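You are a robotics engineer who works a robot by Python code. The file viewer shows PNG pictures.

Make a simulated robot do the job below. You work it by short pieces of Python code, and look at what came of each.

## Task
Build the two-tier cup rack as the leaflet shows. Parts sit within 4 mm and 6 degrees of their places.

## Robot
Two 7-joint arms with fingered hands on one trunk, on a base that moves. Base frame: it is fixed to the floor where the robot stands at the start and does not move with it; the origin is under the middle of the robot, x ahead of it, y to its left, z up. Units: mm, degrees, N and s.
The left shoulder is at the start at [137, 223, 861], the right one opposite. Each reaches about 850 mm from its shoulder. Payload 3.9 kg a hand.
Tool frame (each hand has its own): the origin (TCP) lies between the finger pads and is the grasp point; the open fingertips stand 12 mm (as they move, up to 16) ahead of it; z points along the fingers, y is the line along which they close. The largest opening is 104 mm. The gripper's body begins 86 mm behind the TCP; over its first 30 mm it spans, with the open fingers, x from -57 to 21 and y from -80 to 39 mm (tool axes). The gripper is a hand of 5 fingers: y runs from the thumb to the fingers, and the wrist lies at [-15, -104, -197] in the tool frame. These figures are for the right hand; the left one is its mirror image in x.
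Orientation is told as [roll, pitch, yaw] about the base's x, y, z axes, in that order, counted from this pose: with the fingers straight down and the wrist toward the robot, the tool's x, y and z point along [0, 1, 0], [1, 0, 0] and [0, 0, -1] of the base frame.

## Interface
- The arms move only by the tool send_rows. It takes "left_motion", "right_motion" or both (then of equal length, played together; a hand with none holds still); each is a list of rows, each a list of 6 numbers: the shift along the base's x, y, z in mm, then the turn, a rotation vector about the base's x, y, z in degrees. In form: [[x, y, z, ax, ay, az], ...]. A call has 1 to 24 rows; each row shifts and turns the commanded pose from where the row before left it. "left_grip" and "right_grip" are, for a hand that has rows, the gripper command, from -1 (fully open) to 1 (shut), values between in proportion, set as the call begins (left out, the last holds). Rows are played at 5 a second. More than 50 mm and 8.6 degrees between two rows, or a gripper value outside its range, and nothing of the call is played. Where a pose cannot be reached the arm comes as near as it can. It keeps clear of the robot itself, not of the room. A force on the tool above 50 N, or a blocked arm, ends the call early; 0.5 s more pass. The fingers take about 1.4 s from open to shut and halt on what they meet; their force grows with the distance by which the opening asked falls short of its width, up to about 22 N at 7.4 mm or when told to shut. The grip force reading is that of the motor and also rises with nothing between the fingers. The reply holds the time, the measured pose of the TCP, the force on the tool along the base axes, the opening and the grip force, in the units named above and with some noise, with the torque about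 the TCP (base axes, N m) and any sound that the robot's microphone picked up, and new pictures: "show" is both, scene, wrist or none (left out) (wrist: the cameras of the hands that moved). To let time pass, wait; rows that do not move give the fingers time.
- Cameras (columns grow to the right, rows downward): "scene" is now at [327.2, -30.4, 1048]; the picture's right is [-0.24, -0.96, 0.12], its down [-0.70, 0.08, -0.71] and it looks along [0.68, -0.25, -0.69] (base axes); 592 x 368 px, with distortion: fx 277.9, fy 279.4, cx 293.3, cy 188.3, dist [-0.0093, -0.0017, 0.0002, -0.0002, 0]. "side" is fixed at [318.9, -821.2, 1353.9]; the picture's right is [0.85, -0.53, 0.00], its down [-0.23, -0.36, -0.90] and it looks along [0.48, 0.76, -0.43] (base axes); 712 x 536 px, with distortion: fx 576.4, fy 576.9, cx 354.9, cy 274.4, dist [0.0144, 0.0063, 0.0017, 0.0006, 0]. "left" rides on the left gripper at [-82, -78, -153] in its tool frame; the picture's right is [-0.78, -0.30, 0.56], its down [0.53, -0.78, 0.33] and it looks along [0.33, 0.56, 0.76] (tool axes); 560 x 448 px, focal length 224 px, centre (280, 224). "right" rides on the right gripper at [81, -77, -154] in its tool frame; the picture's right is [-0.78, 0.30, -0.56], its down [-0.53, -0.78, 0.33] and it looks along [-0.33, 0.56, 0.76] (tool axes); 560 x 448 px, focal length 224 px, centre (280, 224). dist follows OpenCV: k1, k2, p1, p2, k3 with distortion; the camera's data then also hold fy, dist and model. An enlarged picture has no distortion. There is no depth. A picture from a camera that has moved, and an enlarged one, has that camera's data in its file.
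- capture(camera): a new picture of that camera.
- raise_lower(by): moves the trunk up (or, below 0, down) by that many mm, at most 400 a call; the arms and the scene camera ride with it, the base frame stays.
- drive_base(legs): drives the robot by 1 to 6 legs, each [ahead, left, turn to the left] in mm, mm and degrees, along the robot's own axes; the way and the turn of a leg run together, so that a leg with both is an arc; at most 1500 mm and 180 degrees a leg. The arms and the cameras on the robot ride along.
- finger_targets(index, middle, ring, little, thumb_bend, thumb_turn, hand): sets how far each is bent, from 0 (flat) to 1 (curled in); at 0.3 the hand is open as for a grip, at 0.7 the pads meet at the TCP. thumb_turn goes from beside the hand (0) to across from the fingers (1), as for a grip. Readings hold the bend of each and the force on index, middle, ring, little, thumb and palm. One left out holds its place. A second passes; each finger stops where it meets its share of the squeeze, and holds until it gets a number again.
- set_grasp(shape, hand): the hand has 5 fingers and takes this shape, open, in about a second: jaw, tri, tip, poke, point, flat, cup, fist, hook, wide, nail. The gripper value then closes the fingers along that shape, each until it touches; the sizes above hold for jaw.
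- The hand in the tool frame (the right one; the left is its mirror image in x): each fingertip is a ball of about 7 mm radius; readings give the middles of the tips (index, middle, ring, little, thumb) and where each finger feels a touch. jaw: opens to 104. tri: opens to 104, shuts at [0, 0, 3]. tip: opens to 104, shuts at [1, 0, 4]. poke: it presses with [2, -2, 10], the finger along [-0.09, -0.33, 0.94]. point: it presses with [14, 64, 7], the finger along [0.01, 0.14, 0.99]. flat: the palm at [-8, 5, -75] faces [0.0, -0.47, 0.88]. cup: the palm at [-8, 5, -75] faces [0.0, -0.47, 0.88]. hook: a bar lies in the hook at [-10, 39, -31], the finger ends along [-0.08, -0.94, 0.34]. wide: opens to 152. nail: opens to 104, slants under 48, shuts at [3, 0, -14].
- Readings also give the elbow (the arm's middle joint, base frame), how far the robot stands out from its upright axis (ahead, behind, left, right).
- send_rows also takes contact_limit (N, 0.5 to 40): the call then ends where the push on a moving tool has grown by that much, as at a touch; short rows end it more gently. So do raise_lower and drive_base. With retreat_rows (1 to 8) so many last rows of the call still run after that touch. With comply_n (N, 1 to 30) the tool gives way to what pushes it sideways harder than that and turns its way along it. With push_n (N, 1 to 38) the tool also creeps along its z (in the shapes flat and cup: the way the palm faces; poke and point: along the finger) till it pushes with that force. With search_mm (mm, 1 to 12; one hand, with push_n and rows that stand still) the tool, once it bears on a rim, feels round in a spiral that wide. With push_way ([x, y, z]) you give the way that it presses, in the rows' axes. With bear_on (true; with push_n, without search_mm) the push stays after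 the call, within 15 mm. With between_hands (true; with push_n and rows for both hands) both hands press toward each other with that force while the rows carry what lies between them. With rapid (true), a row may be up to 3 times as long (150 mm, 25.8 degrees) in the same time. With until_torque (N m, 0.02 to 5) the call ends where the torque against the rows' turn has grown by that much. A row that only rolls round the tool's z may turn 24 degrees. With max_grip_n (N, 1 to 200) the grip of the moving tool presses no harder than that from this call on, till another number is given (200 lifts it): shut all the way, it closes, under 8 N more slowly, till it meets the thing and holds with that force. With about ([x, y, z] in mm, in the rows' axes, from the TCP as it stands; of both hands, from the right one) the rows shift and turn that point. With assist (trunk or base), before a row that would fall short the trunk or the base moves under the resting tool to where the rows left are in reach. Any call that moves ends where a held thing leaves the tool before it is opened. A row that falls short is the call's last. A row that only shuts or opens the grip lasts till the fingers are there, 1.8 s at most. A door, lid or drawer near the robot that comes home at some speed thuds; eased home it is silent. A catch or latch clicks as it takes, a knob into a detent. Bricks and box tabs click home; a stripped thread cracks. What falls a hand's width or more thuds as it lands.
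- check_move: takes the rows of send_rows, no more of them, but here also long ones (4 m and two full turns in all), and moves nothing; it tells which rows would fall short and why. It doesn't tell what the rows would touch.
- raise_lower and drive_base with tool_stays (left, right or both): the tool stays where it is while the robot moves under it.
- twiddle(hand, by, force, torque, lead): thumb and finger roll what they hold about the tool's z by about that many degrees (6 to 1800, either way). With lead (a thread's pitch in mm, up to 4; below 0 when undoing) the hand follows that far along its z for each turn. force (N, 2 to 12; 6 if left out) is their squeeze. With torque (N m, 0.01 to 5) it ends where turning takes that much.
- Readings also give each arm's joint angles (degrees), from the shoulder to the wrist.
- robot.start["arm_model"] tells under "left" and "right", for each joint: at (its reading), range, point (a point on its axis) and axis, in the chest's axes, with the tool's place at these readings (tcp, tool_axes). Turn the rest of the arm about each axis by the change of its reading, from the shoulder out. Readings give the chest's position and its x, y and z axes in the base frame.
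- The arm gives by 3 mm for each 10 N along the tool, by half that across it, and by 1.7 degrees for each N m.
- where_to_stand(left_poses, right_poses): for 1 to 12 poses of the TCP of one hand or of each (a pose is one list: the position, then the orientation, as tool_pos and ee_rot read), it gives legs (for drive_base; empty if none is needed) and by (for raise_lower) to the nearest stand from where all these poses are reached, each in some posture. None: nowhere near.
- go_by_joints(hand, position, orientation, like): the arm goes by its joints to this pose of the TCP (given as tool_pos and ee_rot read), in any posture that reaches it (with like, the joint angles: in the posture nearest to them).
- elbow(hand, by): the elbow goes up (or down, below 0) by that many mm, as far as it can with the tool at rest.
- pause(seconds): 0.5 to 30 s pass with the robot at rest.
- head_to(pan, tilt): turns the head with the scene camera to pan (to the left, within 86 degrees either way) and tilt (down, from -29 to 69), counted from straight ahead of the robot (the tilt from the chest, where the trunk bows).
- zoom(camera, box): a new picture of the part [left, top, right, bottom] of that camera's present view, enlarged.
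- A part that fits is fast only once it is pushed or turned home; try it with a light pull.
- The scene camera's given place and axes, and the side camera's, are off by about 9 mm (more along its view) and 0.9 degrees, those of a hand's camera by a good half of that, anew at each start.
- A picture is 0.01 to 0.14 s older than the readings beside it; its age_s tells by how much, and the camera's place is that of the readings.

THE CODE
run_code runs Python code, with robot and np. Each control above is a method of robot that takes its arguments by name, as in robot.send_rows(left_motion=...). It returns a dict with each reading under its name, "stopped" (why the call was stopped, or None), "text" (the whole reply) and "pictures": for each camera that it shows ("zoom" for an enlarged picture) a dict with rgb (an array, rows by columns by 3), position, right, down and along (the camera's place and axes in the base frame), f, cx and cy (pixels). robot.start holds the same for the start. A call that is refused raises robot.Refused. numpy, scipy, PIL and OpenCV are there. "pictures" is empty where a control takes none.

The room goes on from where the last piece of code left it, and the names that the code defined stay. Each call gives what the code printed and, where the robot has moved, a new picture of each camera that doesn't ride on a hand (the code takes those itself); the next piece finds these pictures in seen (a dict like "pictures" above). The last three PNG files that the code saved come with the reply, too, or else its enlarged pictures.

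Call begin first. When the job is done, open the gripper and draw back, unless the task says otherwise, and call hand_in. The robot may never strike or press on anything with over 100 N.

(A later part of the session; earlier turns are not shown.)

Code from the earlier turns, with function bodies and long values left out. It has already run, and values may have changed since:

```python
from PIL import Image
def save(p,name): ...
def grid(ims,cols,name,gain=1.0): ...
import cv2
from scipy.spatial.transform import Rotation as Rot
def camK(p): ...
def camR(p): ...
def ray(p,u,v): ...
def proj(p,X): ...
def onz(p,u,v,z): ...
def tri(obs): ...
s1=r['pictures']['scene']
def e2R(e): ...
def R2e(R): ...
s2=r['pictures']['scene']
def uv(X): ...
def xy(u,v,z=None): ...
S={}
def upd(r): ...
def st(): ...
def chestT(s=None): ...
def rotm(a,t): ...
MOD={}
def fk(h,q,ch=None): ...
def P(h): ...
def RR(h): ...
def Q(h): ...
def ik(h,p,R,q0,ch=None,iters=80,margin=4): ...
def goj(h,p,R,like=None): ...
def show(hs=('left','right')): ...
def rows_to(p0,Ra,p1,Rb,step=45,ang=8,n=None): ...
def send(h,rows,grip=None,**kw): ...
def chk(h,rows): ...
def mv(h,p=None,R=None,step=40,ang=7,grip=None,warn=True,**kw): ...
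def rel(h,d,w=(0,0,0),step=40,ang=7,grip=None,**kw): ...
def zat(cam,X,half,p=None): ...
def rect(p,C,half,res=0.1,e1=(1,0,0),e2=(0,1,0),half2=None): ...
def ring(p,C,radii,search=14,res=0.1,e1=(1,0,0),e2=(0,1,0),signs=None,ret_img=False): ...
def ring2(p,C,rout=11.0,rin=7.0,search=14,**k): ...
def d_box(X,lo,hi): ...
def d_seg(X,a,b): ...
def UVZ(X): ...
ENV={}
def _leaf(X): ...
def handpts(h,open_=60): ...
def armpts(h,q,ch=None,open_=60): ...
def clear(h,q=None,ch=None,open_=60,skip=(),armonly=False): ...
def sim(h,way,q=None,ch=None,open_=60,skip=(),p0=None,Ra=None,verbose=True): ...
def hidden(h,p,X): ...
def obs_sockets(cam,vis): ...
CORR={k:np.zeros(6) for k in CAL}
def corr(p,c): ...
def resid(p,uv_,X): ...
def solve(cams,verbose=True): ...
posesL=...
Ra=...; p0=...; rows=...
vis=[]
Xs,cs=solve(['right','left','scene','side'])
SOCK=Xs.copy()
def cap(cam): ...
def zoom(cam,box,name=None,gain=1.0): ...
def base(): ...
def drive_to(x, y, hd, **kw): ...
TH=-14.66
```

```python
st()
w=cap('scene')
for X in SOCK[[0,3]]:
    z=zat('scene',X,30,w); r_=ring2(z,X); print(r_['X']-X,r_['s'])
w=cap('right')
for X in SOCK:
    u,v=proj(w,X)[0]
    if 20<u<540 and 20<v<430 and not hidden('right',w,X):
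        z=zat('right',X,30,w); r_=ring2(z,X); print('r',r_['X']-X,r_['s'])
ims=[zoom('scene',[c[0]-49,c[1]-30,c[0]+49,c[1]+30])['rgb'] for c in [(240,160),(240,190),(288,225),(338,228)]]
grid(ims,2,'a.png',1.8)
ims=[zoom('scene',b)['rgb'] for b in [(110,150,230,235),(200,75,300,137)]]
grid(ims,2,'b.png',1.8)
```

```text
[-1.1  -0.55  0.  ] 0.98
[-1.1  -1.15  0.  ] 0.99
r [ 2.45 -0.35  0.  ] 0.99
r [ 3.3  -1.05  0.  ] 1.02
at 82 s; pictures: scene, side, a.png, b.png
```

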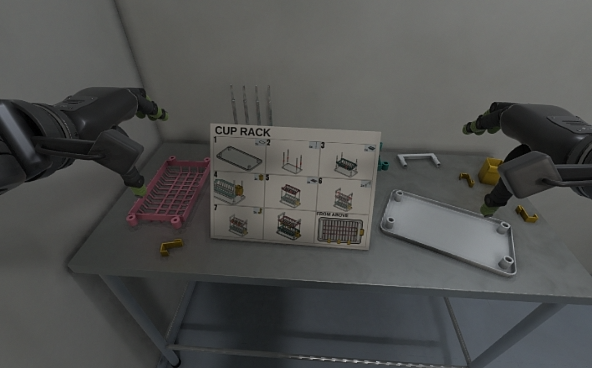

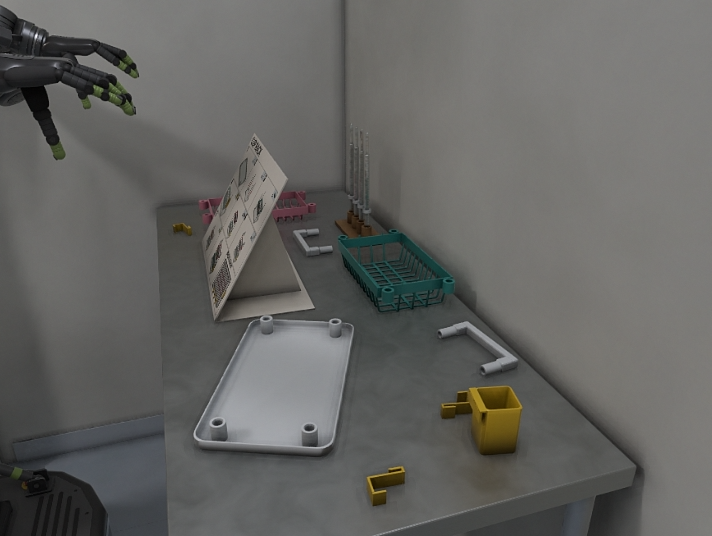

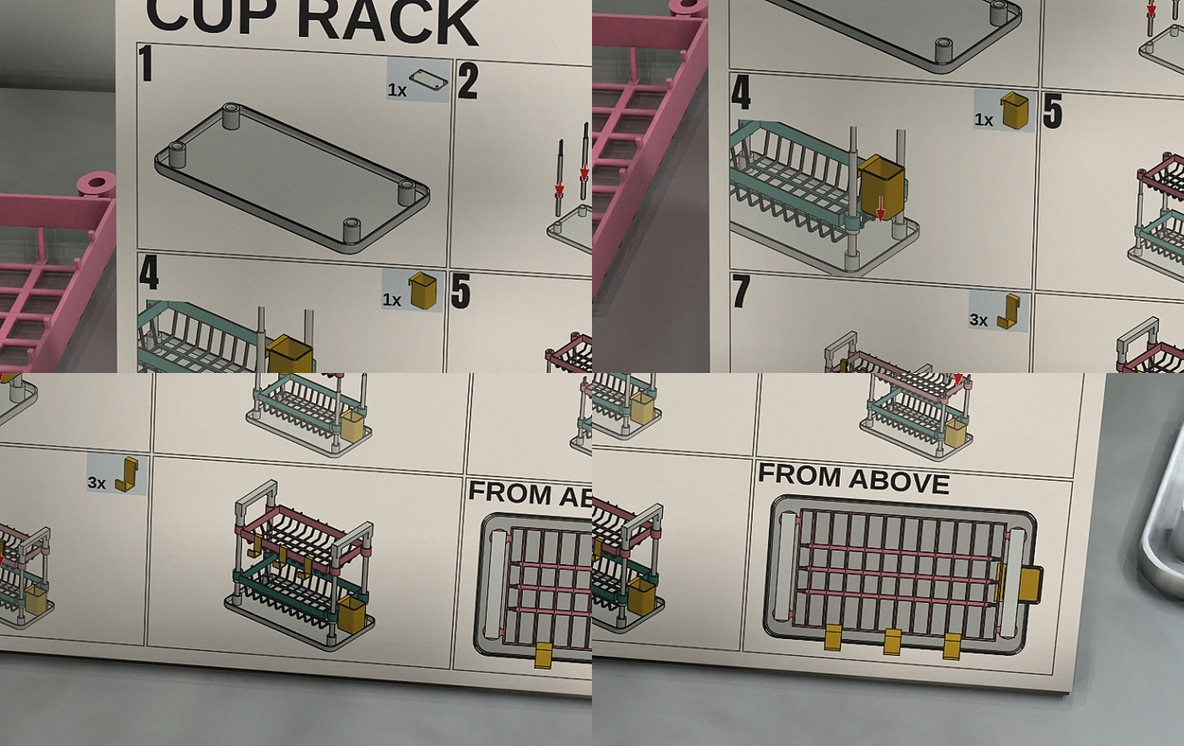

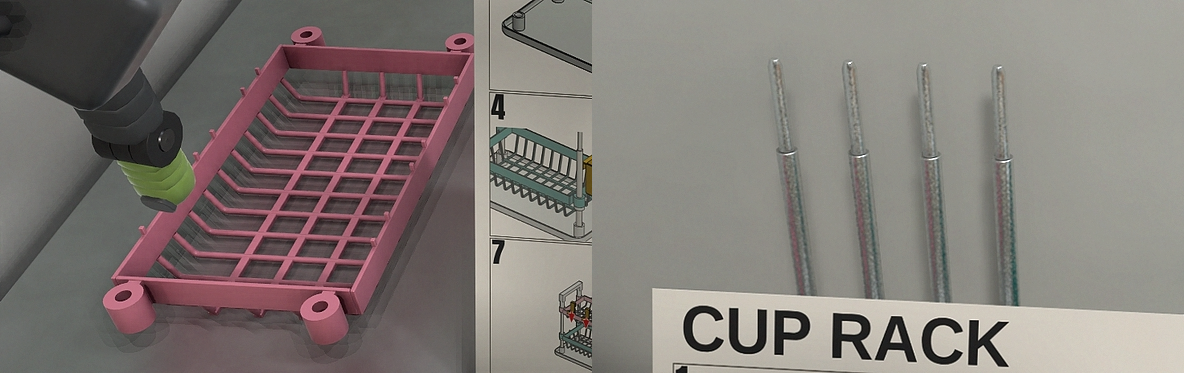

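```python
def Rb(e,hd=None):
    # orientation given relative to a heading
    hd=base()[2] if hd is None else hd
    return Rot.from_euler('z',hd,degrees=True).as_matrix()@e2R(e)
def Pb(p):
    b=base(); Rz=Rot.from_euler('z',b[2],degrees=True).as_matrix(); return Rz@np.asarray(p,float)+np.r_[b[:2],0]
r=upd(robot.elbow(hand='left',by=-120)); print(r['stopped'],S['left_elbow'],S['stands out']); show()
grid([cap('left')['rgb'],cap('right')['rgb']],2,'a.png',1.2)
r=upd(robot.head_to(pan=0,tilt=69))
sc=cap('scene')
```

```text
None [435.4, 750.1, 1076.5] [480.0, 352.0, 495.0, 566.0]
left [ 562.9  520.2 1199.9] [0.1, -29.7, -13.6] F [0.1, -0.8, -0.2] M [0.0, 0.0, -0.01] w 103.7 gf 0.1 ff [0.0, 0.0, 0.0, 0.0, 0.0, 0.0] q [55.9, 38.2, -14.6, 142.6, 35.2, -113.7, 41.8]
right [ 454.4   78.3 1196.9] [0.1, -29.7, -13.9] F [-0.1, 0.3, -0.3] M [0.01, 0.0, 0.0] w 103.5 gf 0.1 ff [0.0, 0.0, 0.0, 0.0, 0.0, 0.0] q [-11.4, 123.1, 31.3, 143.0, 49.9, -57.2, 95.0]
at 85 s; pictures: scene, side, a.png
```

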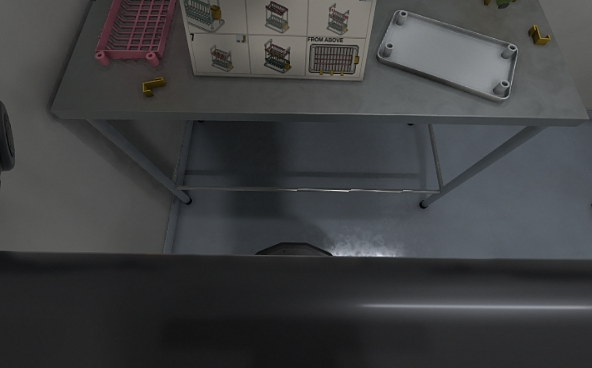

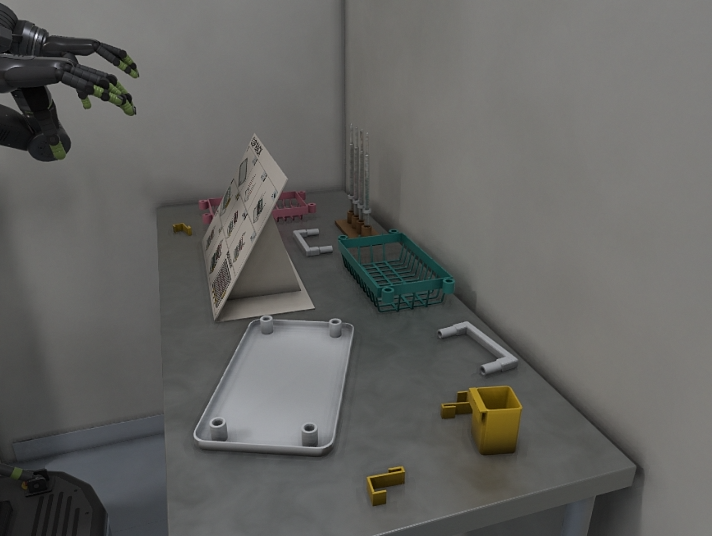

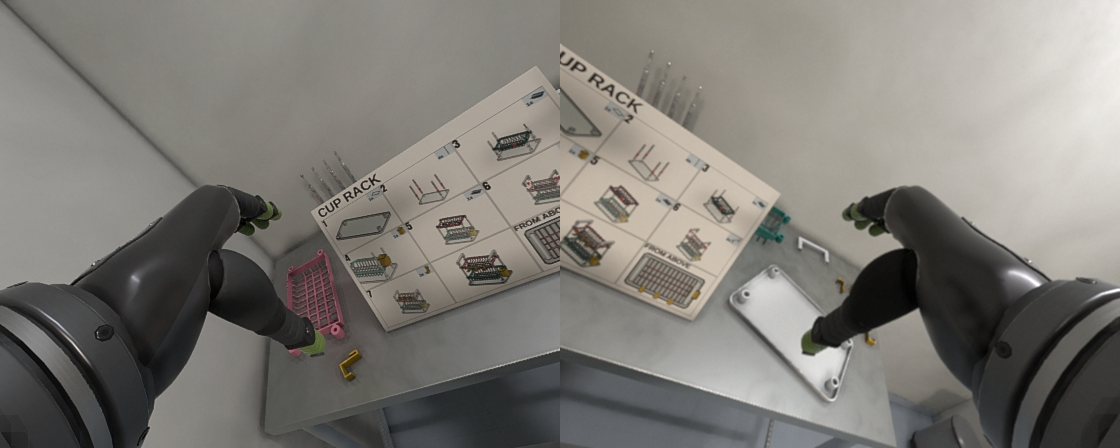

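```python
wl=cap('left'); wr=cap('right'); sd=cap('side')
s1c=corr(s1,CORR['scene']); s2c=corr(s2,CORR['scene'])
for z in(100,150,200,250): print(z,'base',uv(onz(sc,295,242,z)),'bar',uv(onz(sc,300,189,z)), uv(onz(sd,108,520,z)))
def T(obs):
    X,e=tri(obs); return X.round(1),uv(X).round(1),e
print('leg foot',uv(onz(sc,188,203,0)),uv(onz(sc,423,207,0)))
print('bar end',T([(sc,185,188),(s2c,131,147)]),T([(sc,440,192),(s2c,377,206)]))
print('front left',T([(sc,51,110),(wl,264,430),(sd,155,208),(s1c,14,180)]))
print('front right',T([(sc,589,119),(s1c,467,281),(s2c,467,146)]))
print('back right',T([(s1c,443,137),(sd,636,467)]))
print('leaf BL',T([(wl,388,331),(sc,193,74)]))
print('leaf BR',T([(wr,693-560,321),(sc,363,81),(sd,215,321)]))
print('leaf TL',T([(wl,311,211),(sd,254,134),(s1c,125,70)]))
print('leaf TR',T([(wl,536,67),(sd,288,179),(wr,781-560,195)]))
print('wallL floor',uv(onz(sc,163,250,0)),uv(onz(sc,172,200,0)),uv(onz(sd,90,442,0)))
print('wall floor',uv(onz(s1c,500,285,0)),uv(onz(s1c,580,303,0)))
print('corner',T([(sd,345,50),(wl,60,52)]), [uv(ray(sd,345,100)[0]+ray(sd,345,100)[1]*t) for t in(1800,1850,1900)])
```

```text
100 base [-179.99  699.13  100.  ] bar [ 77.85 680.59 100.  ] [-223.89  855.14  100.  ]
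150 base [-188.65  699.3   150.  ] bar [ 59.09 681.48 150.  ] [-212.56  803.89  150.  ]
200 base [-197.3   699.46  200.  ] bar [ 40.32 682.36 200.  ] [-201.24  752.65  200.  ]
250 base [-205.95  699.62  250.  ] bar [ 21.55 683.25 250.  ] [-189.92  701.41  250.  ]
leg foot [  23.4  1258.05    0.  ] [32.95 41.27  0.  ]
bar end (array([671.6, 739. , 271.5]), array([   3.1, 1171.4,  271.5]), [2.2, 2.2]) (array([ 433.9, -374.8,  171.2]), array([ 55. ,  34.3, 171.2]), [1.8, 1.8])
front left (array([695. , 863.1, 818. ]), array([  -5.7, 1297.3,  818. ]), [1.1, 2.9, 2.5, 2.2])
front right (array([ 378.3, -390.3,  822. ]), array([  5.2,   5.2, 822. ]), [2.4, 4.2, 2.1])
back right (array([ 930.2, -536.8,  823.2]), array([575.9,   3.1, 823.2]), [0.3, 0.3])
leaf BL (array([701.3, 509.2, 843. ]), array([ 90. , 956.7, 843. ]), [1.9, 1.9])
leaf BR (array([602.9, 105.9, 824.2]), array([ 96.9, 541.8, 824.2]), [0.5, 1.5, 1.0])
leaf TL (array([ 857.7,  470.1, 1085. ]), array([ 251.1,  958.5, 1085. ]), [1.7, 2.4, 1.2])
leaf TR (array([ 747.1,   65.3, 1083.3]), array([ 246.5,  539. , 1083.3]), [1.3, 0.9, 0.8])
wallL floor [-218.28 1342.53    0.  ] [  37.47 1344.11    0.  ] [-328.25 1329.43    0.  ]
wall floor [ 562.34 -587.77    0.  ] [ 563.51 -968.62    0.  ]
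corner (array([ 996.6,  536. , 1416.7]), array([ 368.7, 1057.3, 1416.7]), [203.8, 203.8]) [array([ 571.39, 1275.94, 1105.33]), array([ 585.58, 1323.36, 1098.39]), array([ 599.78, 1370.77, 1091.46])]
at 85 s; pictures: none, as the robot has not moved
```

```python
TH=-14.2; TO=np.array([378,-391.]); TU=np.array([np.cos(np.radians(TH)),np.sin(np.radians(TH))]); TV=np.array([-TU[1],TU[0]])
for X in([602.9,105.9,824],[857.7,470.1,1085],[747.1,65.3,1083],[930,-537,823]): print(uv(X))
ENV['table']=lambda X:d_box(UVZ(X),np.array([0,0,780]),np.array([570,1300,822]))
ENV['wall']=lambda X:570-UVZ(X)[:,0]
ENV['wallL']=lambda X:1325-UVZ(X)[:,1]
def _leaf(X):
    U=UVZ(X); d2=np.minimum(d_seg(U[:,[0,2]],[94,822],[250,1087]),d_seg(U[:,[0,2]],[285,822],[205,1005]))
    dv=np.maximum(np.maximum(531-U[:,1],U[:,1]-955),0); return np.hypot(d2,dv)
ENV['leaflet']=_leaf
drive_to(*xy(-305,690),TH)
r=upd(robot.head_to(pan=0,tilt=45))
def Rt(e): return Rb(e,TH)
tp=[(xy(400,600,1200),Rt([0,-5,25]))]
sim('right',tp)
print(chk('right',rows_to(P('right'),RR('right'),*tp[0],n=6))['text'])
print(clear('left'),clear('right'))
```

```text
[ 96.14 536.89 824.  ]
[ 253.81  952.46 1085.  ]
[ 245.89  532.9  1083.  ]
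[570.95  -6.13 823.  ]
base [256.8 349.7 -14.1] uv [-299.2   688.34] out [482.0, 352.0, 495.0, 566.0]
sim right err 0.369 q [-65. 146.  75.  75.  94. -40.  22.] {'leaflet': (87, 27)}
right hand would fall short: row 5, 6 (row 5: joint 1, 2 at its end (1 is at the shoulder); short by 29.0 mm and 3.0 degrees; another posture of the arm reaches the last pose; with assist the robot looks for a place from which the rows are in reach)
right fingertips at the last pose, as now bent (base frame): [[969.0, 110.0, 1200.0], [974.0, 93.0, 1199.0], [977.0, 76.0, 1203.0], [976.0, 61.0, 1222.0], [856.0, 82.0, 1191.0]]
{'table': (192, 4), 'wall': (394, 24), 'wallL': (143, 4), 'leaflet': (154, 24), 'stand': (327, 24)} {'table': (335, 27), 'wall': (392, 24), 'wallL': (751, 10), 'leaflet': (162, 23), 'stand': (468, 23)}
at 88 s; pictures: scene, side
```

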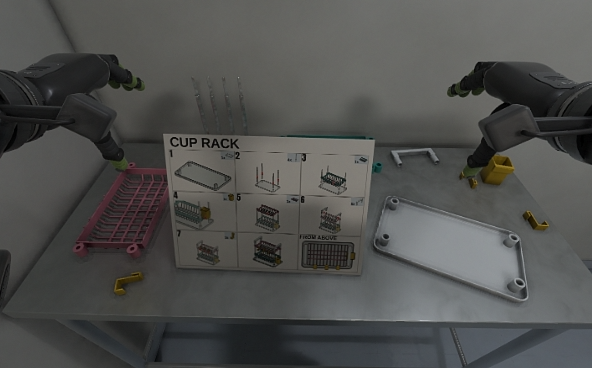

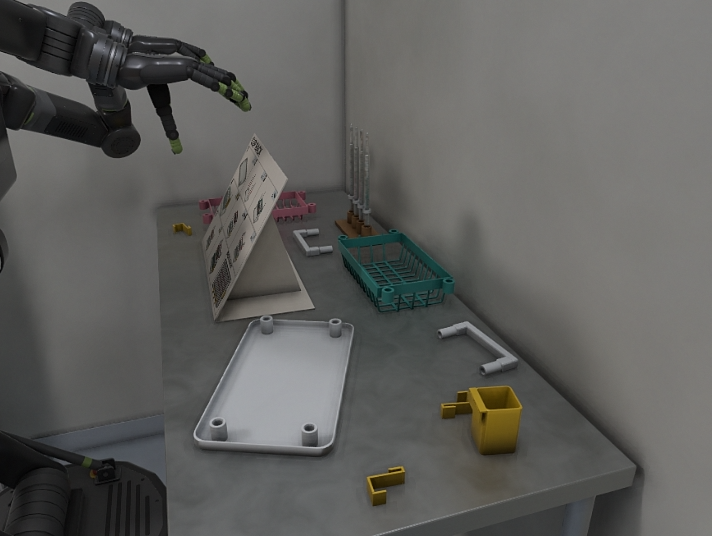

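```python
r=upd(robot.elbow(hand='right',by=-230)); print(r['stopped'],S['right_elbow']); show(['right'])
sim('right',tp)
print(chk('right',rows_to(P('right'),RR('right'),*tp[0],n=6))['text'])
```

```text
None [256.6, -190.5, 1267.4]
right [ 605.1   27.8 1194.2] [0.1, -29.7, -13.7] F [0.5, 0.2, 0.0] M [0.0, -0.01, -0.03] w 103.5 gf 0.1 ff [0.0, 0.0, 0.0, 0.0, 0.0, 0.1] q [-63.8, 109.3, 90.5, 143.1, 50.3, -78.4, 76.4]
sim right err 0.373 q [-65. 146.  75.  75.  94. -40.  22.] {'leaflet': (87, 27)}
right hand would fall short: row 5, 6 (row 5: joint 1, 2 at its end (1 is at the shoulder); short by 30.0 mm and 3.0 degrees; another posture of the arm reaches the last pose; with assist the robot looks for a place from which the rows are in reach)
right fingertips at the last pose, as now bent (base frame): [[971.0, 109.0, 1203.0], [975.0, 93.0, 1202.0], [978.0, 76.0, 1206.0], [977.0, 61.0, 1225.0], [857.0, 82.0, 1194.0]]
at 90 s; pictures: scene, side
```

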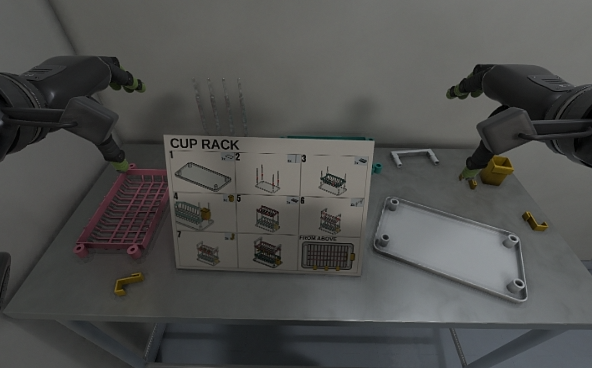

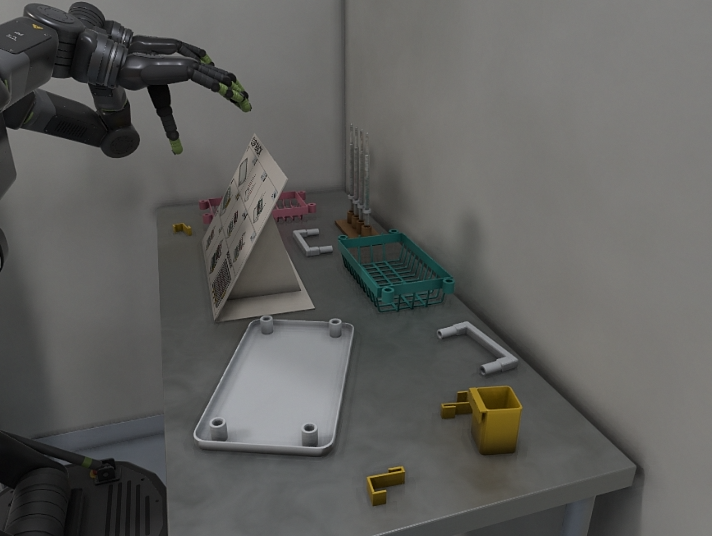

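```python
rng=np.random.default_rng(0)
def margin(h,q):
    rg=MOD[h]['rg']; return float(np.min(np.minimum(q-rg[:,0],rg[:,1]-q)))
def postures(h,p,R,ch=None,n=24,open_=60,skip=(),natural=True):
    out=[]
    for k in range(n):
        q0=np.array([rng.uniform(0,130),rng.uniform(0,80),rng.uniform(-110,40),rng.uniform(40,130),rng.uniform(-90,90),rng.uniform(-100,-20) if natural or k%2 else rng.uniform(20,100),rng.uniform(-100,100)])
        if not natural: q0[4]=rng.uniform(-160,160); q0[6]=rng.uniform(-170,170)
        q,e=ik(h,np.asarray(p,float),R,q0,ch,iters=50,margin=3)
        if e<3e-3 and q[1]<88 and all(np.abs(q-o[0]).max()>10 for o in out):
            c=clear(h,q,ch,open_,skip,armonly=True); out.append((q,margin(h,q),min(v[0] for v in c.values()),min(c,key=lambda k:c[k][0])))
    out.sort(key=lambda o:-min(o[1],o[2]/3))
    return out
def pp(L,n=5):
    for o in L[:n]: print('  ',o[0].round(0),'margin',round(o[1]),'clear',o[2],o[3])
    if not L: print('   none')
L=postures('right',xy(170,380,1230),Rt([0,-20,0])); pp(L)
pp(postures('right',*tp[0]))
mv('right',xy(120,400,1240),Rt([0,-30,0]))
goj('right',xy(170,380,1230),Rt([0,-20,0]),L[0][0]); show(['right'])
sim('right',tp)
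print(chk('right',rows_to(P('right'),RR('right'),*tp[0],n=6))['text'])
```

```text
[102.  72. -68. 120.  67. -78.  48.] margin 24 clear 298 leaflet
   [ 79.  66. -40. 120.  62. -88.  43.] margin 24 clear 297 leaflet
   [119.  73. -88. 120.  69. -73.  50.] margin 24 clear 298 leaflet
   [ 72.  61. -30. 120.  59. -93.  40.] margin 22 clear 297 leaflet
   [  65.   54.  -18.  120.   54. -101.   35.] margin 14 clear 264 table
   [107.  10. -89.  35.  95. -64.   1.] margin 33 clear 176 wall
   [103.  10. -75.  35.  83. -68.   1.] margin 33 clear 176 wall
   [100.   9. -63.  35.  72. -71.  -0.] margin 32 clear 176 wall
   [ 97.   7. -51.  35.  61. -75.  -2.] margin 30 clear 176 wall
   [ 93.   2. -29.  35.  40. -80.  -6.] margin 25 clear 176 wall
  off by [ 5.34 -0.64  1.2 ] 0.2
right [ 636.9  -64.5 1230.1] [-0.1, -19.9, -14.3] F [-0.2, 0.3, 0.6] M [0.03, -0.01, -0.03] w 103.5 gf 0.1 ff [0.0, 0.1, 0.1, 0.0, 0.0, 0.0] q [98.9, 71.6, -64.1, 120.5, 66.4, -79.5, 47.9]
sim right err 0.001 q [102.   9. -69.  34.  77. -69.   0.] {'wall': (91, 26), 'leaflet': (106, 27)}
every row is in reach
right fingertips at the last pose, as now bent (base frame): [[968.0, 110.0, 1202.0], [972.0, 93.0, 1201.0], [975.0, 76.0, 1205.0], [974.0, 61.0, 1224.0], [854.0, 82.0, 1193.0]]
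at 97 s; pictures: scene, side
```

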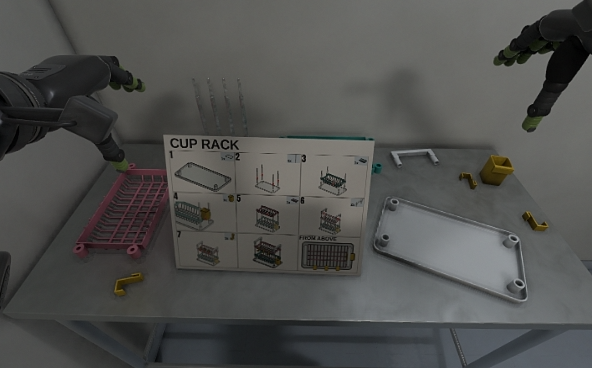

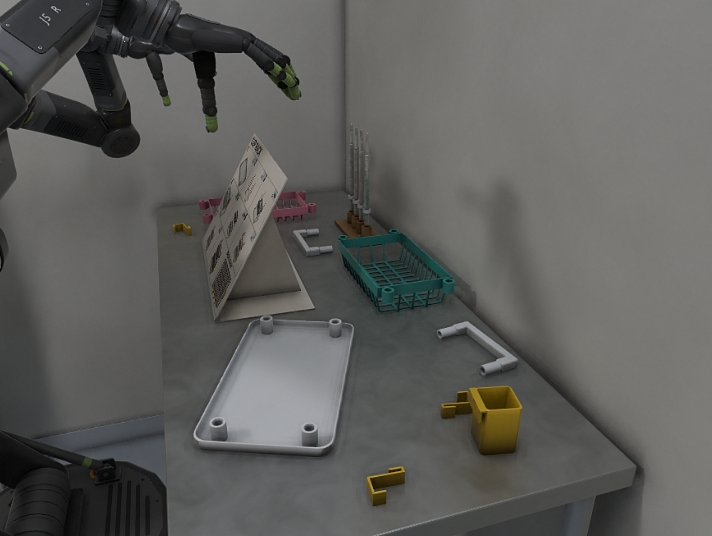

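```python
mv('right',*tp[0]); st(); show(['right']); print(clear('right'))
w1=cap('right'); save(w1,'a.png')
zg1=zat('right',xy(450,550,870),190,w1); save(zg1,'b.png')
zp1=zat('right',xy(490,880,950),190,w1); save(zp1,'c.png')
```

```text
off by [-4.36  1.46  0.9 ] 0.1
right [ 908.8   93.9 1200.6] [0.1, -5.1, 10.8] F [-0.4, -0.2, -0.5] M [0.01, -0.05, 0.01] w 103.5 gf 0.1 ff [0.1, 0.0, 0.0, 0.0, 0.0, 0.0] q [101.9, 11.5, -69.0, 39.7, 76.5, -70.8, 3.2]
{'table': (364, 27), 'wall': (97, 26), 'wallL': (658, 10), 'leaflet': (132, 27), 'stand': (204, 23)}
at 100 s; pictures: scene, side, a.png, b.png, c.png
```

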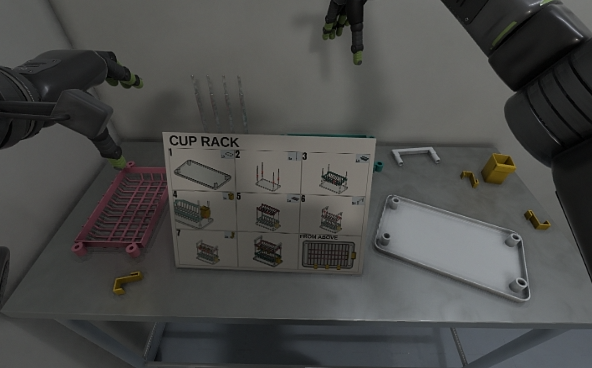

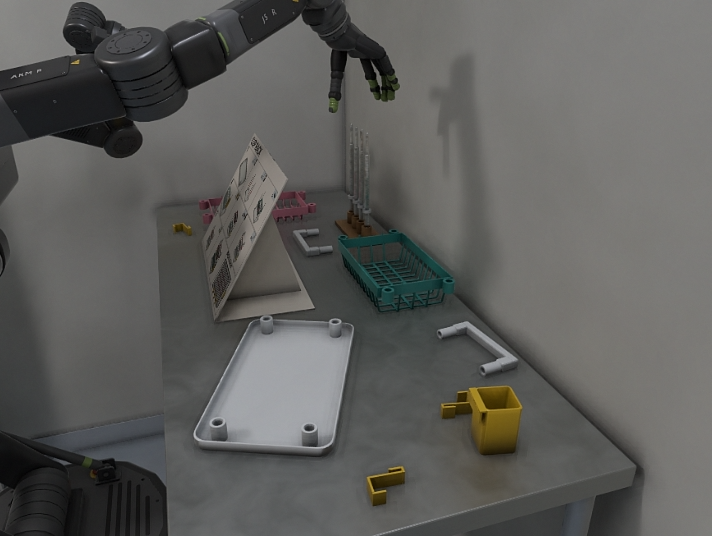

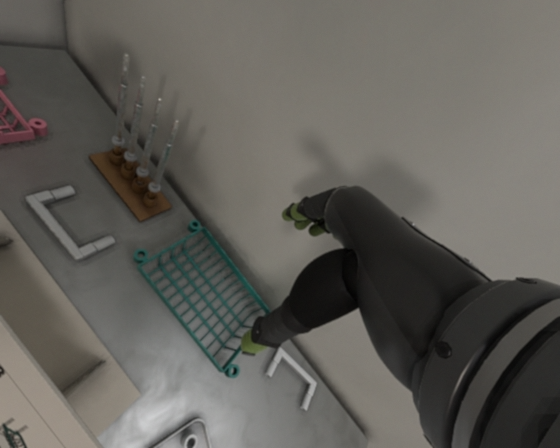

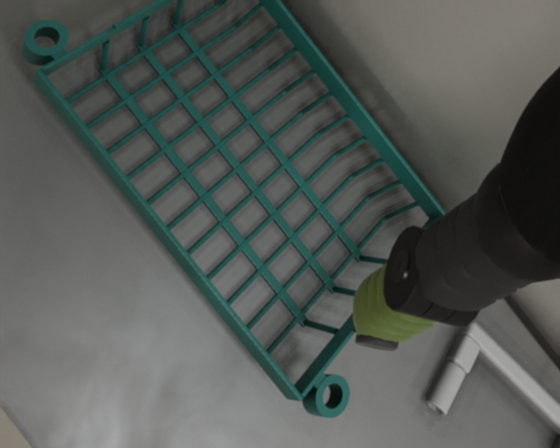

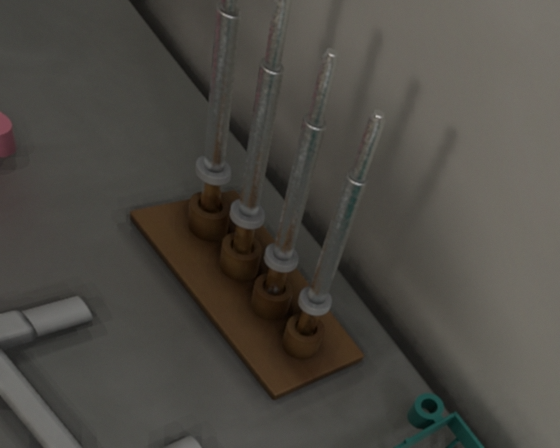

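```python
zp2=zat('right',xy(490,880,1060),110,w1)
zp3=zat('scene',xy(490,880,1060),110)
zp4=zat('side',xy(490,880,1040),60)
zp5=zat('side',xy(490,880,880),60)
zp6=zat('left',xy(490,880,1060),110)
zp7=zat('right',xy(490,880,870),110,w1)
grid([zp2['rgb'],zp7['rgb']],2,'a.png',1.4); grid([zp3['rgb'],zp6['rgb']],2,'b.png',1.4); grid([zp4['rgb'],zp5['rgb']],2,'c.png',1.4)
```

```text
at 100 s; pictures: a.png, b.png, c.png
```

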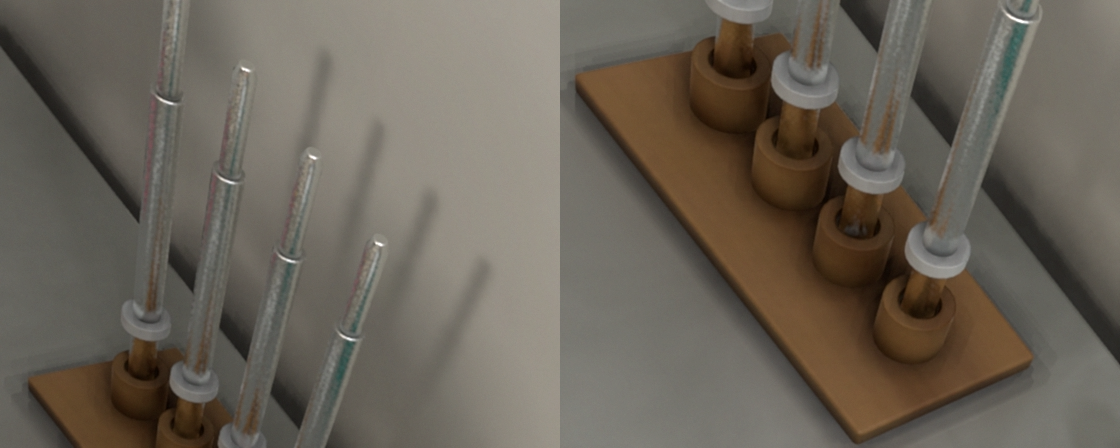

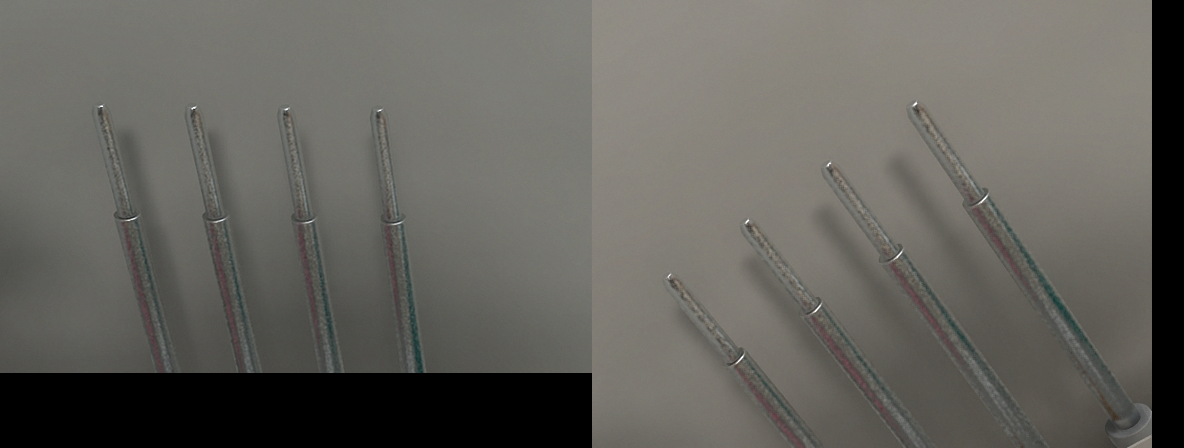

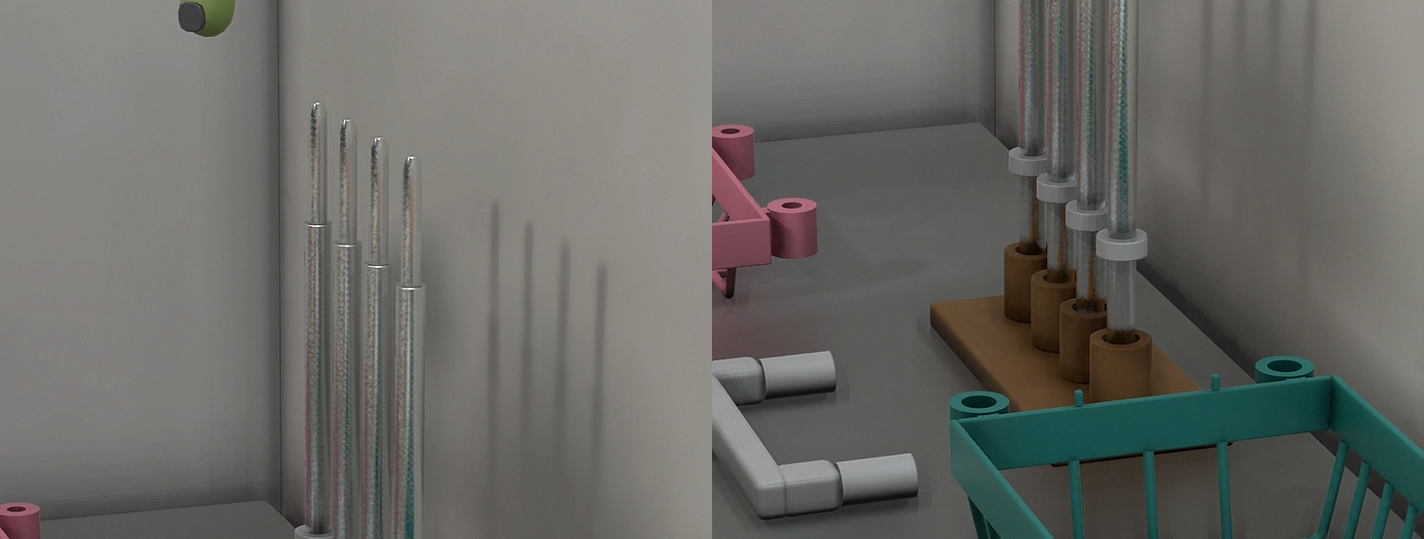

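```python
tops=[[(zp2,379,240),(zp3,379,109),(zp6,915-592,103),(zp4,412,157)],
[(zp2,312,152),(zp3,286,109),(zp6,829-592,164),(zp4,379,138)],
[(zp2,245,65),(zp3,193,108),(zp6,747-592,221),(zp4,347,120)],
[(zp3,100,106),(zp6,669-592,275),(zp4,318,102)]]
shs=[[(zp2,349,333),(zp3,394,217),(zp6,976-592,197),(zp4,411,286)],
[(zp2,288,254),(zp3,304,216),(zp6,891-592,253),(zp4,377,263)],
[(zp2,228,174),(zp3,216,215),(zp6,811-592,306),(zp4,347,242)],
[(zp2,167,95),(zp3,127,214),(zp6,734-592,357),(zp4,317,223)]]
for L in(tops,shs):
    for o in L: print(T(o[:-1]),T(o)[2])
cols=[[(zp7,938-560,245),(zp5,1122-712,235)],[(zp7,872-560,162),(zp5,1089-712,206)],[(zp7,805-560,77),(zp5,1060-712,180)]]
for o in cols: print('collar',T(o))
print('holder',T([(zp7,917-560,303),(zp5,1121-712,338)]))
print('holder base corner',T([(zp7,578-560,76),(zp5,931-712,305)]))
X=T(shs[0])[0]
print('dia',29*np.dot(X-zp4['position'],camR(zp4)[:,2])/zp4['f'],19*np.dot(X-zp4['position'],camR(zp4)[:,2])/zp4['f'],50*np.dot(xy(490,820,890)-zp5['position'],camR(zp5)[:,2])/zp5['f'])
```

```text
(array([1066.7,  302. , 1091.4]), array([ 497.6,  840.8, 1091.4]), [1.4, 0.6, 1.8]) [1.5, 0.5, 2.0, 0.8]
(array([1076.6,  341. , 1091.2]), array([ 497.7,  881. , 1091.2]), [1.7, 0.3, 1.8]) [1.8, 0.3, 2.0, 1.0]
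(array([1086.5,  379.7, 1091.2]), array([ 497.7,  921. , 1091.2]), [1.6, 0.2, 1.5]) [1.6, 0.2, 1.7, 0.9]
(array([1095.3,  418.1, 1091.2]), array([ 496.9,  960.3, 1091.2]), [0.7, 0.7]) [0.3, 1.2, 1.1]
(array([1067.1,  302. , 1041.1]), array([ 498. ,  840.8, 1041.1]), [0.2, 1.3, 1.1]) [0.9, 1.2, 1.2, 0.9]
(array([1076.8,  341.2, 1041.2]), array([ 497.9,  881.2, 1041.2]), [0.2, 1.1, 0.9]) [0.7, 0.9, 1.1, 0.9]
(array([1087. ,  379.9, 1041.2]), array([ 498.2,  921.3, 1041.2]), [0.3, 0.8, 1.0]) [0.6, 0.6, 1.2, 1.0]
(array([1097.2,  419. , 1040.9]), array([ 498.5,  961.7, 1040.9]), [0.1, 0.8, 0.8]) [0.5, 0.6, 1.0, 0.7]
collar (array([1069.3,  302.9,  905.8]), array([499.9, 842.3, 905.8]), [0.8, 0.8])
collar (array([1077.9,  340.9,  906.4]), array([499. , 881.2, 906.4]), [0.6, 0.6])
collar (array([1088.1,  379.9,  905.6]), array([499.3, 921.6, 905.6]), [0.7, 0.7])
holder (array([1069.4,  303.3,  860.8]), array([500. , 842.7, 860.8]), [1.0, 1.0])
holder base corner (array([1069. ,  457.3,  829.4]), array([461.8, 991.9, 829.4]), [0.2, 0.2])
dia 11.406768185520283 7.473399845685702 20.268100134513563
at 100 s; pictures: none, as the robot has not moved
```

```python
POST=[xy(498,v,1091.3) for v in (841,881,921,961)]
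ENV['stand']=lambda X:d_box(UVZ(X),np.array([492,835,820]),np.array([504,967,1092]))
zg_side=zat('side',xy(450,550,870),120)
U3=np.r_[TU,0];V3=np.r_[TV,0]
zg1=zat('right',xy(450,570,880),240,w1)
grid([zg1['rgb'],zg_side['rgb']],2,'a.png',1.5)
save_arr=lambda im,name,g=1.0: Image.fromarray(np.clip(im.astype(float)*g,0,255).astype(np.uint8)).save(name)
```

```text
at 100 s; pictures: a.png
```

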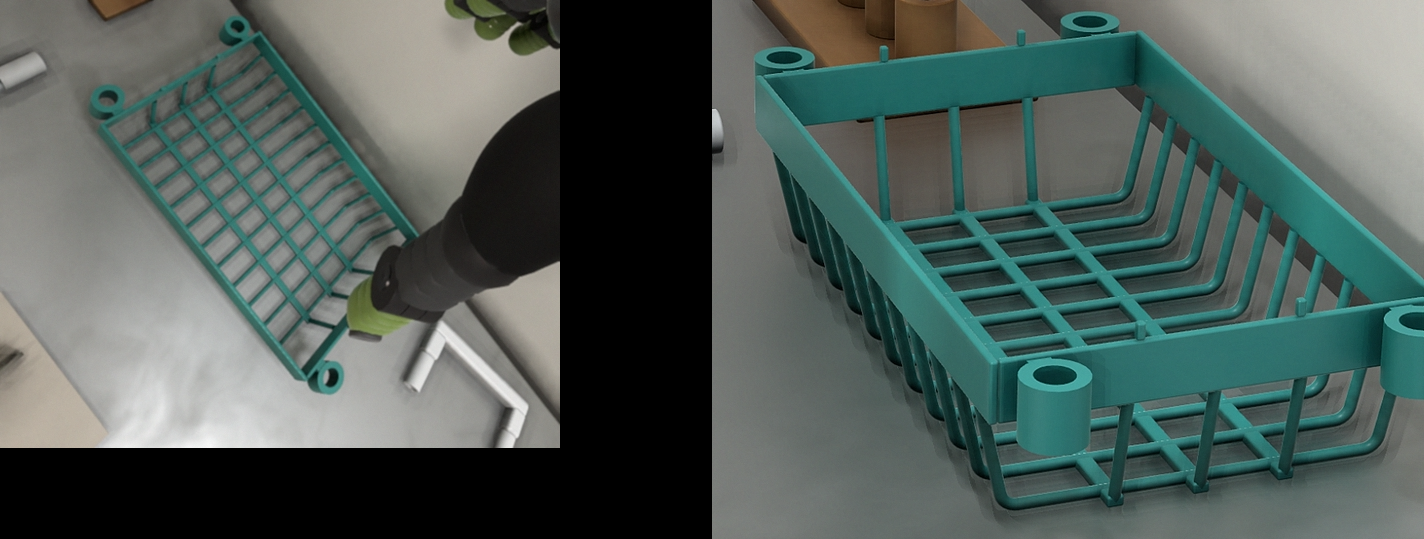

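```python
for o in([(zg1,108,98),(zg_side,784-712,57)],[(zg1,237,25),(zg_side,1090-712,22)],[(zg1,330,378),(zg_side,1055-712,375)],[(zg1,101,126),(zg_side,757-712,77)],[(zg1,260,32),(zg_side,1141-712,32)],[(zg1,307,380),(zg_side,998-712,362)]): print(T(o))
def ruler(im,res,step=10,lab=50,c=(255,255,0)):
    im=im.copy(); H,W=im.shape[:2]; cx,cy=(W-1)/2,(H-1)/2
    for k in np.arange(-500,501,step):
        x=int(round(cx+k/res)); y=int(round(cy+k/res)); L=12 if k%lab==0 else 5
        if 0<=x<W:
            cv2.line(im,(x,0),(x,L),c,1); cv2.line(im,(x,H-L),(x,H),c,1)
            if k%lab==0: cv2.putText(im,str(int(k)),(x+2,24),cv2.FONT_HERSHEY_SIMPLEX,0.4,c,1)
        if 0<=y<H:
            cv2.line(im,(0,y),(L,y),c,1); cv2.line(im,(W-L,y),(W,y),c,1)
            if k%lab==0: cv2.putText(im,str(int(k)),(14,y+4),cv2.FONT_HERSHEY_SIMPLEX,0.4,c,1)
    return im
im=rect(zg1,xy(460,580,882),180,0.333,-V3,-U3,110)
save_arr(ruler(im,0.333),'a.png',1.4)
```

```text
(array([952.3, 222.8, 883.3]), array([406.2, 735.9, 883.3]), [0.5, 0.5])
(array([1074.1,  193.7,  882.7]), array([531.4, 737.6, 882.7]), [0.3, 0.3])
(array([882.7, -52.8, 882.9]), array([406.3, 451.6, 882.9]), [0.8, 0.8])
(array([933.3, 210.9, 883. ]), array([390.6, 719.7, 883. ]), [0.6, 0.6])
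(array([1084. ,  173.8,  882.9]), array([545.9, 720.8, 882.9]), [0.3, 0.3])
(array([873. , -35.9, 882.8]), array([392.8, 465.7, 882.8]), [0.8, 0.8])
at 100 s; pictures: a.png
```

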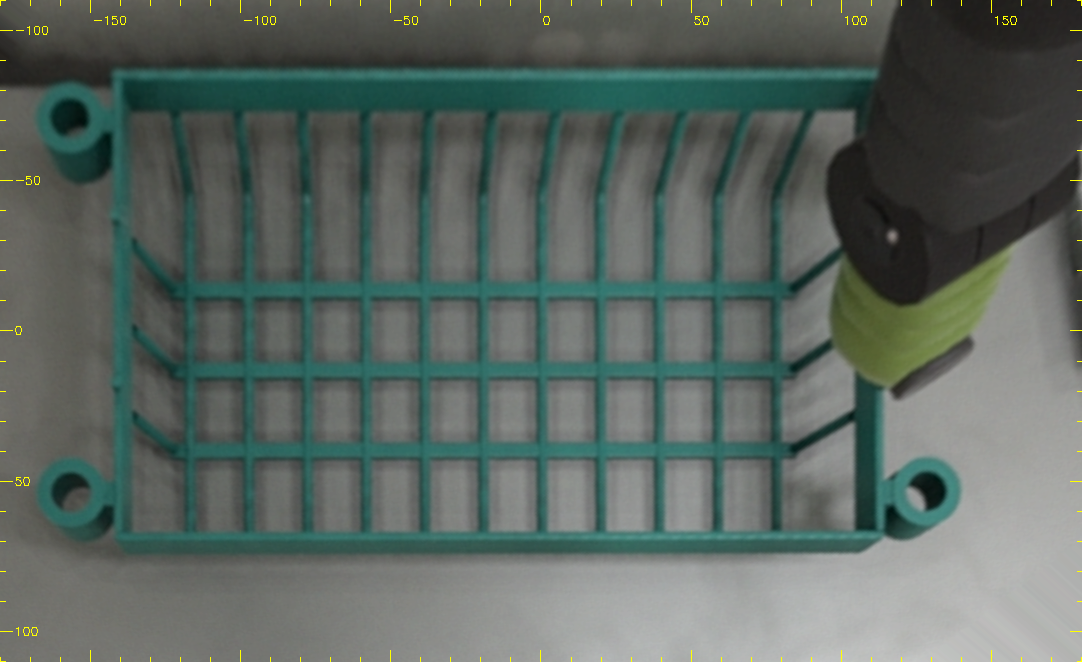

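```python
def Rz(a): return Rot.from_euler('z',a,degrees=True).as_matrix()
def chest_at(x,y,hd,dz=0):
    b=base(); t,R=chestT(); M=Rz(hd-b[2])
    return M@(t-np.r_[b[:2],0])+np.array([x,y,dz]),M@R
def simdrive(path,qs=None):
    b=base(); worst={}
    for g in path:
        g=np.array(g,float)
        for t in np.linspace(0,1,16):
            c=b+(g-b)*t; ch=chest_at(*c)
            for h in('left','right'):
                for k,v in clear(h,None if qs is None else qs.get(h),ch).items():
                    if (h,k) not in worst or v[0]<worst[h,k][0]: worst[h,k]=v
        b=g
    print('drive clearance',{k:v for k,v in worst.items() if v[0]<150})
    return min(v[0] for v in worst.values())
def fine(h,p,R,tol=0.6,n=3,**kw):
    for k in range(n):
        st()
        if np.linalg.norm(P(h)-p)<tol and np.degrees(Rot.from_matrix(RR(h)@R.T).magnitude())<0.35: break
        mv(h,p,R,warn=False,**kw)
    else: st()
mv('right',Pb([480,-300,1230]),Rb([0,-20,0]))
stand=(*xy(-305,600),TH-45)
ch=chest_at(*stand)
print('shoulder',uv(fk('left',Q('left'),ch)[2][1]))
for nm,X,yaw in(('p3',POST[3]-[0,0,18],0),('p0',POST[0]-[0,0,18],0),('s1',SOCK[1]+[0,0,220],-40),('s2',SOCK[2]+[0,0,220],-55),('s0',SOCK[0]+[0,0,220],-55),('s3',SOCK[3]+[0,0,220],-65)):
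    print(nm,uv(X)); pp(postures('left',X,Rt([0,0,yaw]),ch,n=16,skip=('stand',)),3)
show()
simdrive([(*base()[:2],TH-45),stand])
```

```text
off by [ 2.53 -2.89  0.5 ] 0.2
shoulder [-140.26  749.64 1209.19]
p3 [ 498.   961.  1073.3]
   [-28.  87.  49.  52.  73. -67.   4.] margin 38 clear 80 wall
   [ 11.  82.  24.  52.  60. -74.   1.] margin 41 clear 73 leaflet
   [ 25.  75.  25.  52.  47. -80.  -4.] margin 35 clear 52 leaflet
p0 [ 498.   841.  1073.3]
   [ 60.  87. -44.  67.  67. -69.  25.] margin 46 clear 80 wall
   [ 48.  86. -31.  67.  66. -70.  24.] margin 45 clear 80 wall
   [ 82.  87. -68.  67.  69. -68.  25.] margin 47 clear 80 wall
s1 [ 296.8   422.14 1071.16]
   [100.  57. -93.  97.  69. -69.  49.] margin 46 clear 86 leaflet
   [ 80.  54. -64.  97.  60. -81.  43.] margin 34 clear 41 leaflet
   [  60.  -15.   31.   97.  -27. -106.  -31.] margin 8 clear 86 leaflet
s2 [ 184.54  160.4  1071.16]
   [ 95.  12. -86.  58.  68. -67.  40.] margin 35 clear 125 leaflet
   [101.  12. -98.  58.  78. -61.  42.] margin 35 clear 148 leaflet
   [ 89.  11. -73.  58.  58. -73.  36.] margin 34 clear 104 leaflet
s0 [ 182.46  470.75 1071.16]
   [ 91.  68. -79. 123.  70. -74.  47.] margin 21 clear 80 leaflet
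   [103.  69. -92. 123.  72. -69.  48.] margin 21 clear 96 leaflet
   [ 75.  66. -59. 123.  67. -81.  44.] margin 21 clear 50 leaflet
s3 [  70.33  209.27 1071.16]
   [ 87.  18. -74.  89.  58. -80.  48.] margin 35 clear 80 leaflet
   [ 79.  15. -63.  89.  50. -87.  43.] margin 28 clear 65 leaflet
   [ 65.   4. -41.  89.  32. -99.  29.] margin 16 clear 71 leaflet
left [ 713.5  467.9 1199.5] [0.2, -29.8, -13.5] F [-0.1, 0.2, -0.1] M [-0.01, 0.02, -0.01] w 103.7 gf 0.0 ff [0.1, 0.0, 0.1, 0.0, 0.0, 0.0] q [56.0, 38.2, -14.7, 142.6, 35.2, -113.7, 41.8]
right [ 652.5  -60.3 1230.5] [0.1, -20.2, -14.1] F [-0.2, -0.8, -0.4] M [0.02, -0.01, 0.0] w 103.5 gf 0.0 ff [0.1, 0.0, 0.0, 0.0, 0.1, 0.0] q [99.4, 68.6, -65.3, 117.9, 65.2, -79.2, 48.0]
drive clearance {('left', 'wallL'): (144, 4), ('left', 'leaflet'): (-2, 4)}
at 102 s; pictures: scene, side
```

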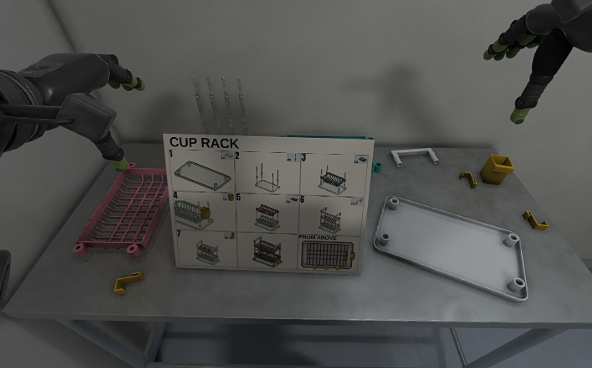

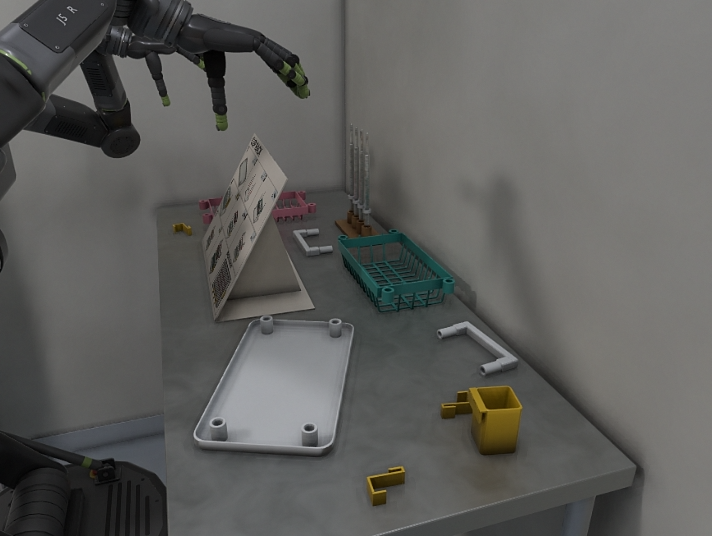

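```python
r=upd(robot.raise_lower(by=55)); print(r['stopped'],S['chest position'],S['chest axes'],S['trunk travel left (down, up)'])
show()
mv('left',Pb([480,200,1260]),Rb([0,-20,0]))
r=upd(robot.elbow(hand='left',by=110)); print(r['stopped'],S['left_elbow']); show(); print(clear('left'))
simdrive([(*xy(-305,600),TH),stand])
```

```text
None [227.0, 355.3, 1267.8] [[0.9709, -0.2394, -0.0017], [0.2394, 0.9709, 0.0004], [0.0016, -0.0008, 1.0]] [-380.0, 12.0]
left [ 717.4  469.6 1253.5] [0.2, -29.7, -13.4] F [0.2, 0.5, 0.3] M [0.0, 0.0, 0.0] w 103.7 gf 0.1 ff [0.0, 0.1, 0.0, 0.0, 0.0, 0.1] q [53.8, 37.7, -14.5, 141.9, 33.9, -112.7, 40.7]
right [ 653.6  -60.4 1284. ] [0.2, -19.9, -14.1] F [0.4, 0.4, 0.0] M [0.02, -0.02, 0.02] w 103.5 gf 0.2 ff [0.0, 0.0, 0.1, 0.0, 0.0, 0.0] q [75.3, 60.7, -36.7, 117.6, 58.4, -90.1, 41.6]
None [578.6, 757.7, 1292.1]
left [ 770.1  426.  1258.1] [0.1, -19.8, -14.1] F [-0.3, 0.5, -0.7] M [-0.03, 0.01, -0.03] w 103.7 gf 0.0 ff [0.1, 0.0, 0.1, 0.1, 0.0, 0.1] q [94.6, 53.7, -65.6, 123.0, 55.2, -88.7, 62.9]
right [ 652.9  -58.9 1283.7] [0.2, -19.9, -14.1] F [0.3, -0.4, 0.2] M [0.03, -0.03, -0.03] w 103.5 gf 0.1 ff [0.1, 0.0, 0.0, 0.2, 0.1, 0.1] q [75.5, 60.6, -36.6, 117.5, 58.4, -90.3, 41.5]
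{'table': (407, 27), 'wall': (326, 24), 'wallL': (89, 4), 'leaflet': (182, 24), 'stand': (308, 24)}
drive clearance {('left', 'wallL'): (89, 4), ('left', 'leaflet'): (145, 4)}
at 106 s; pictures: scene, side
```

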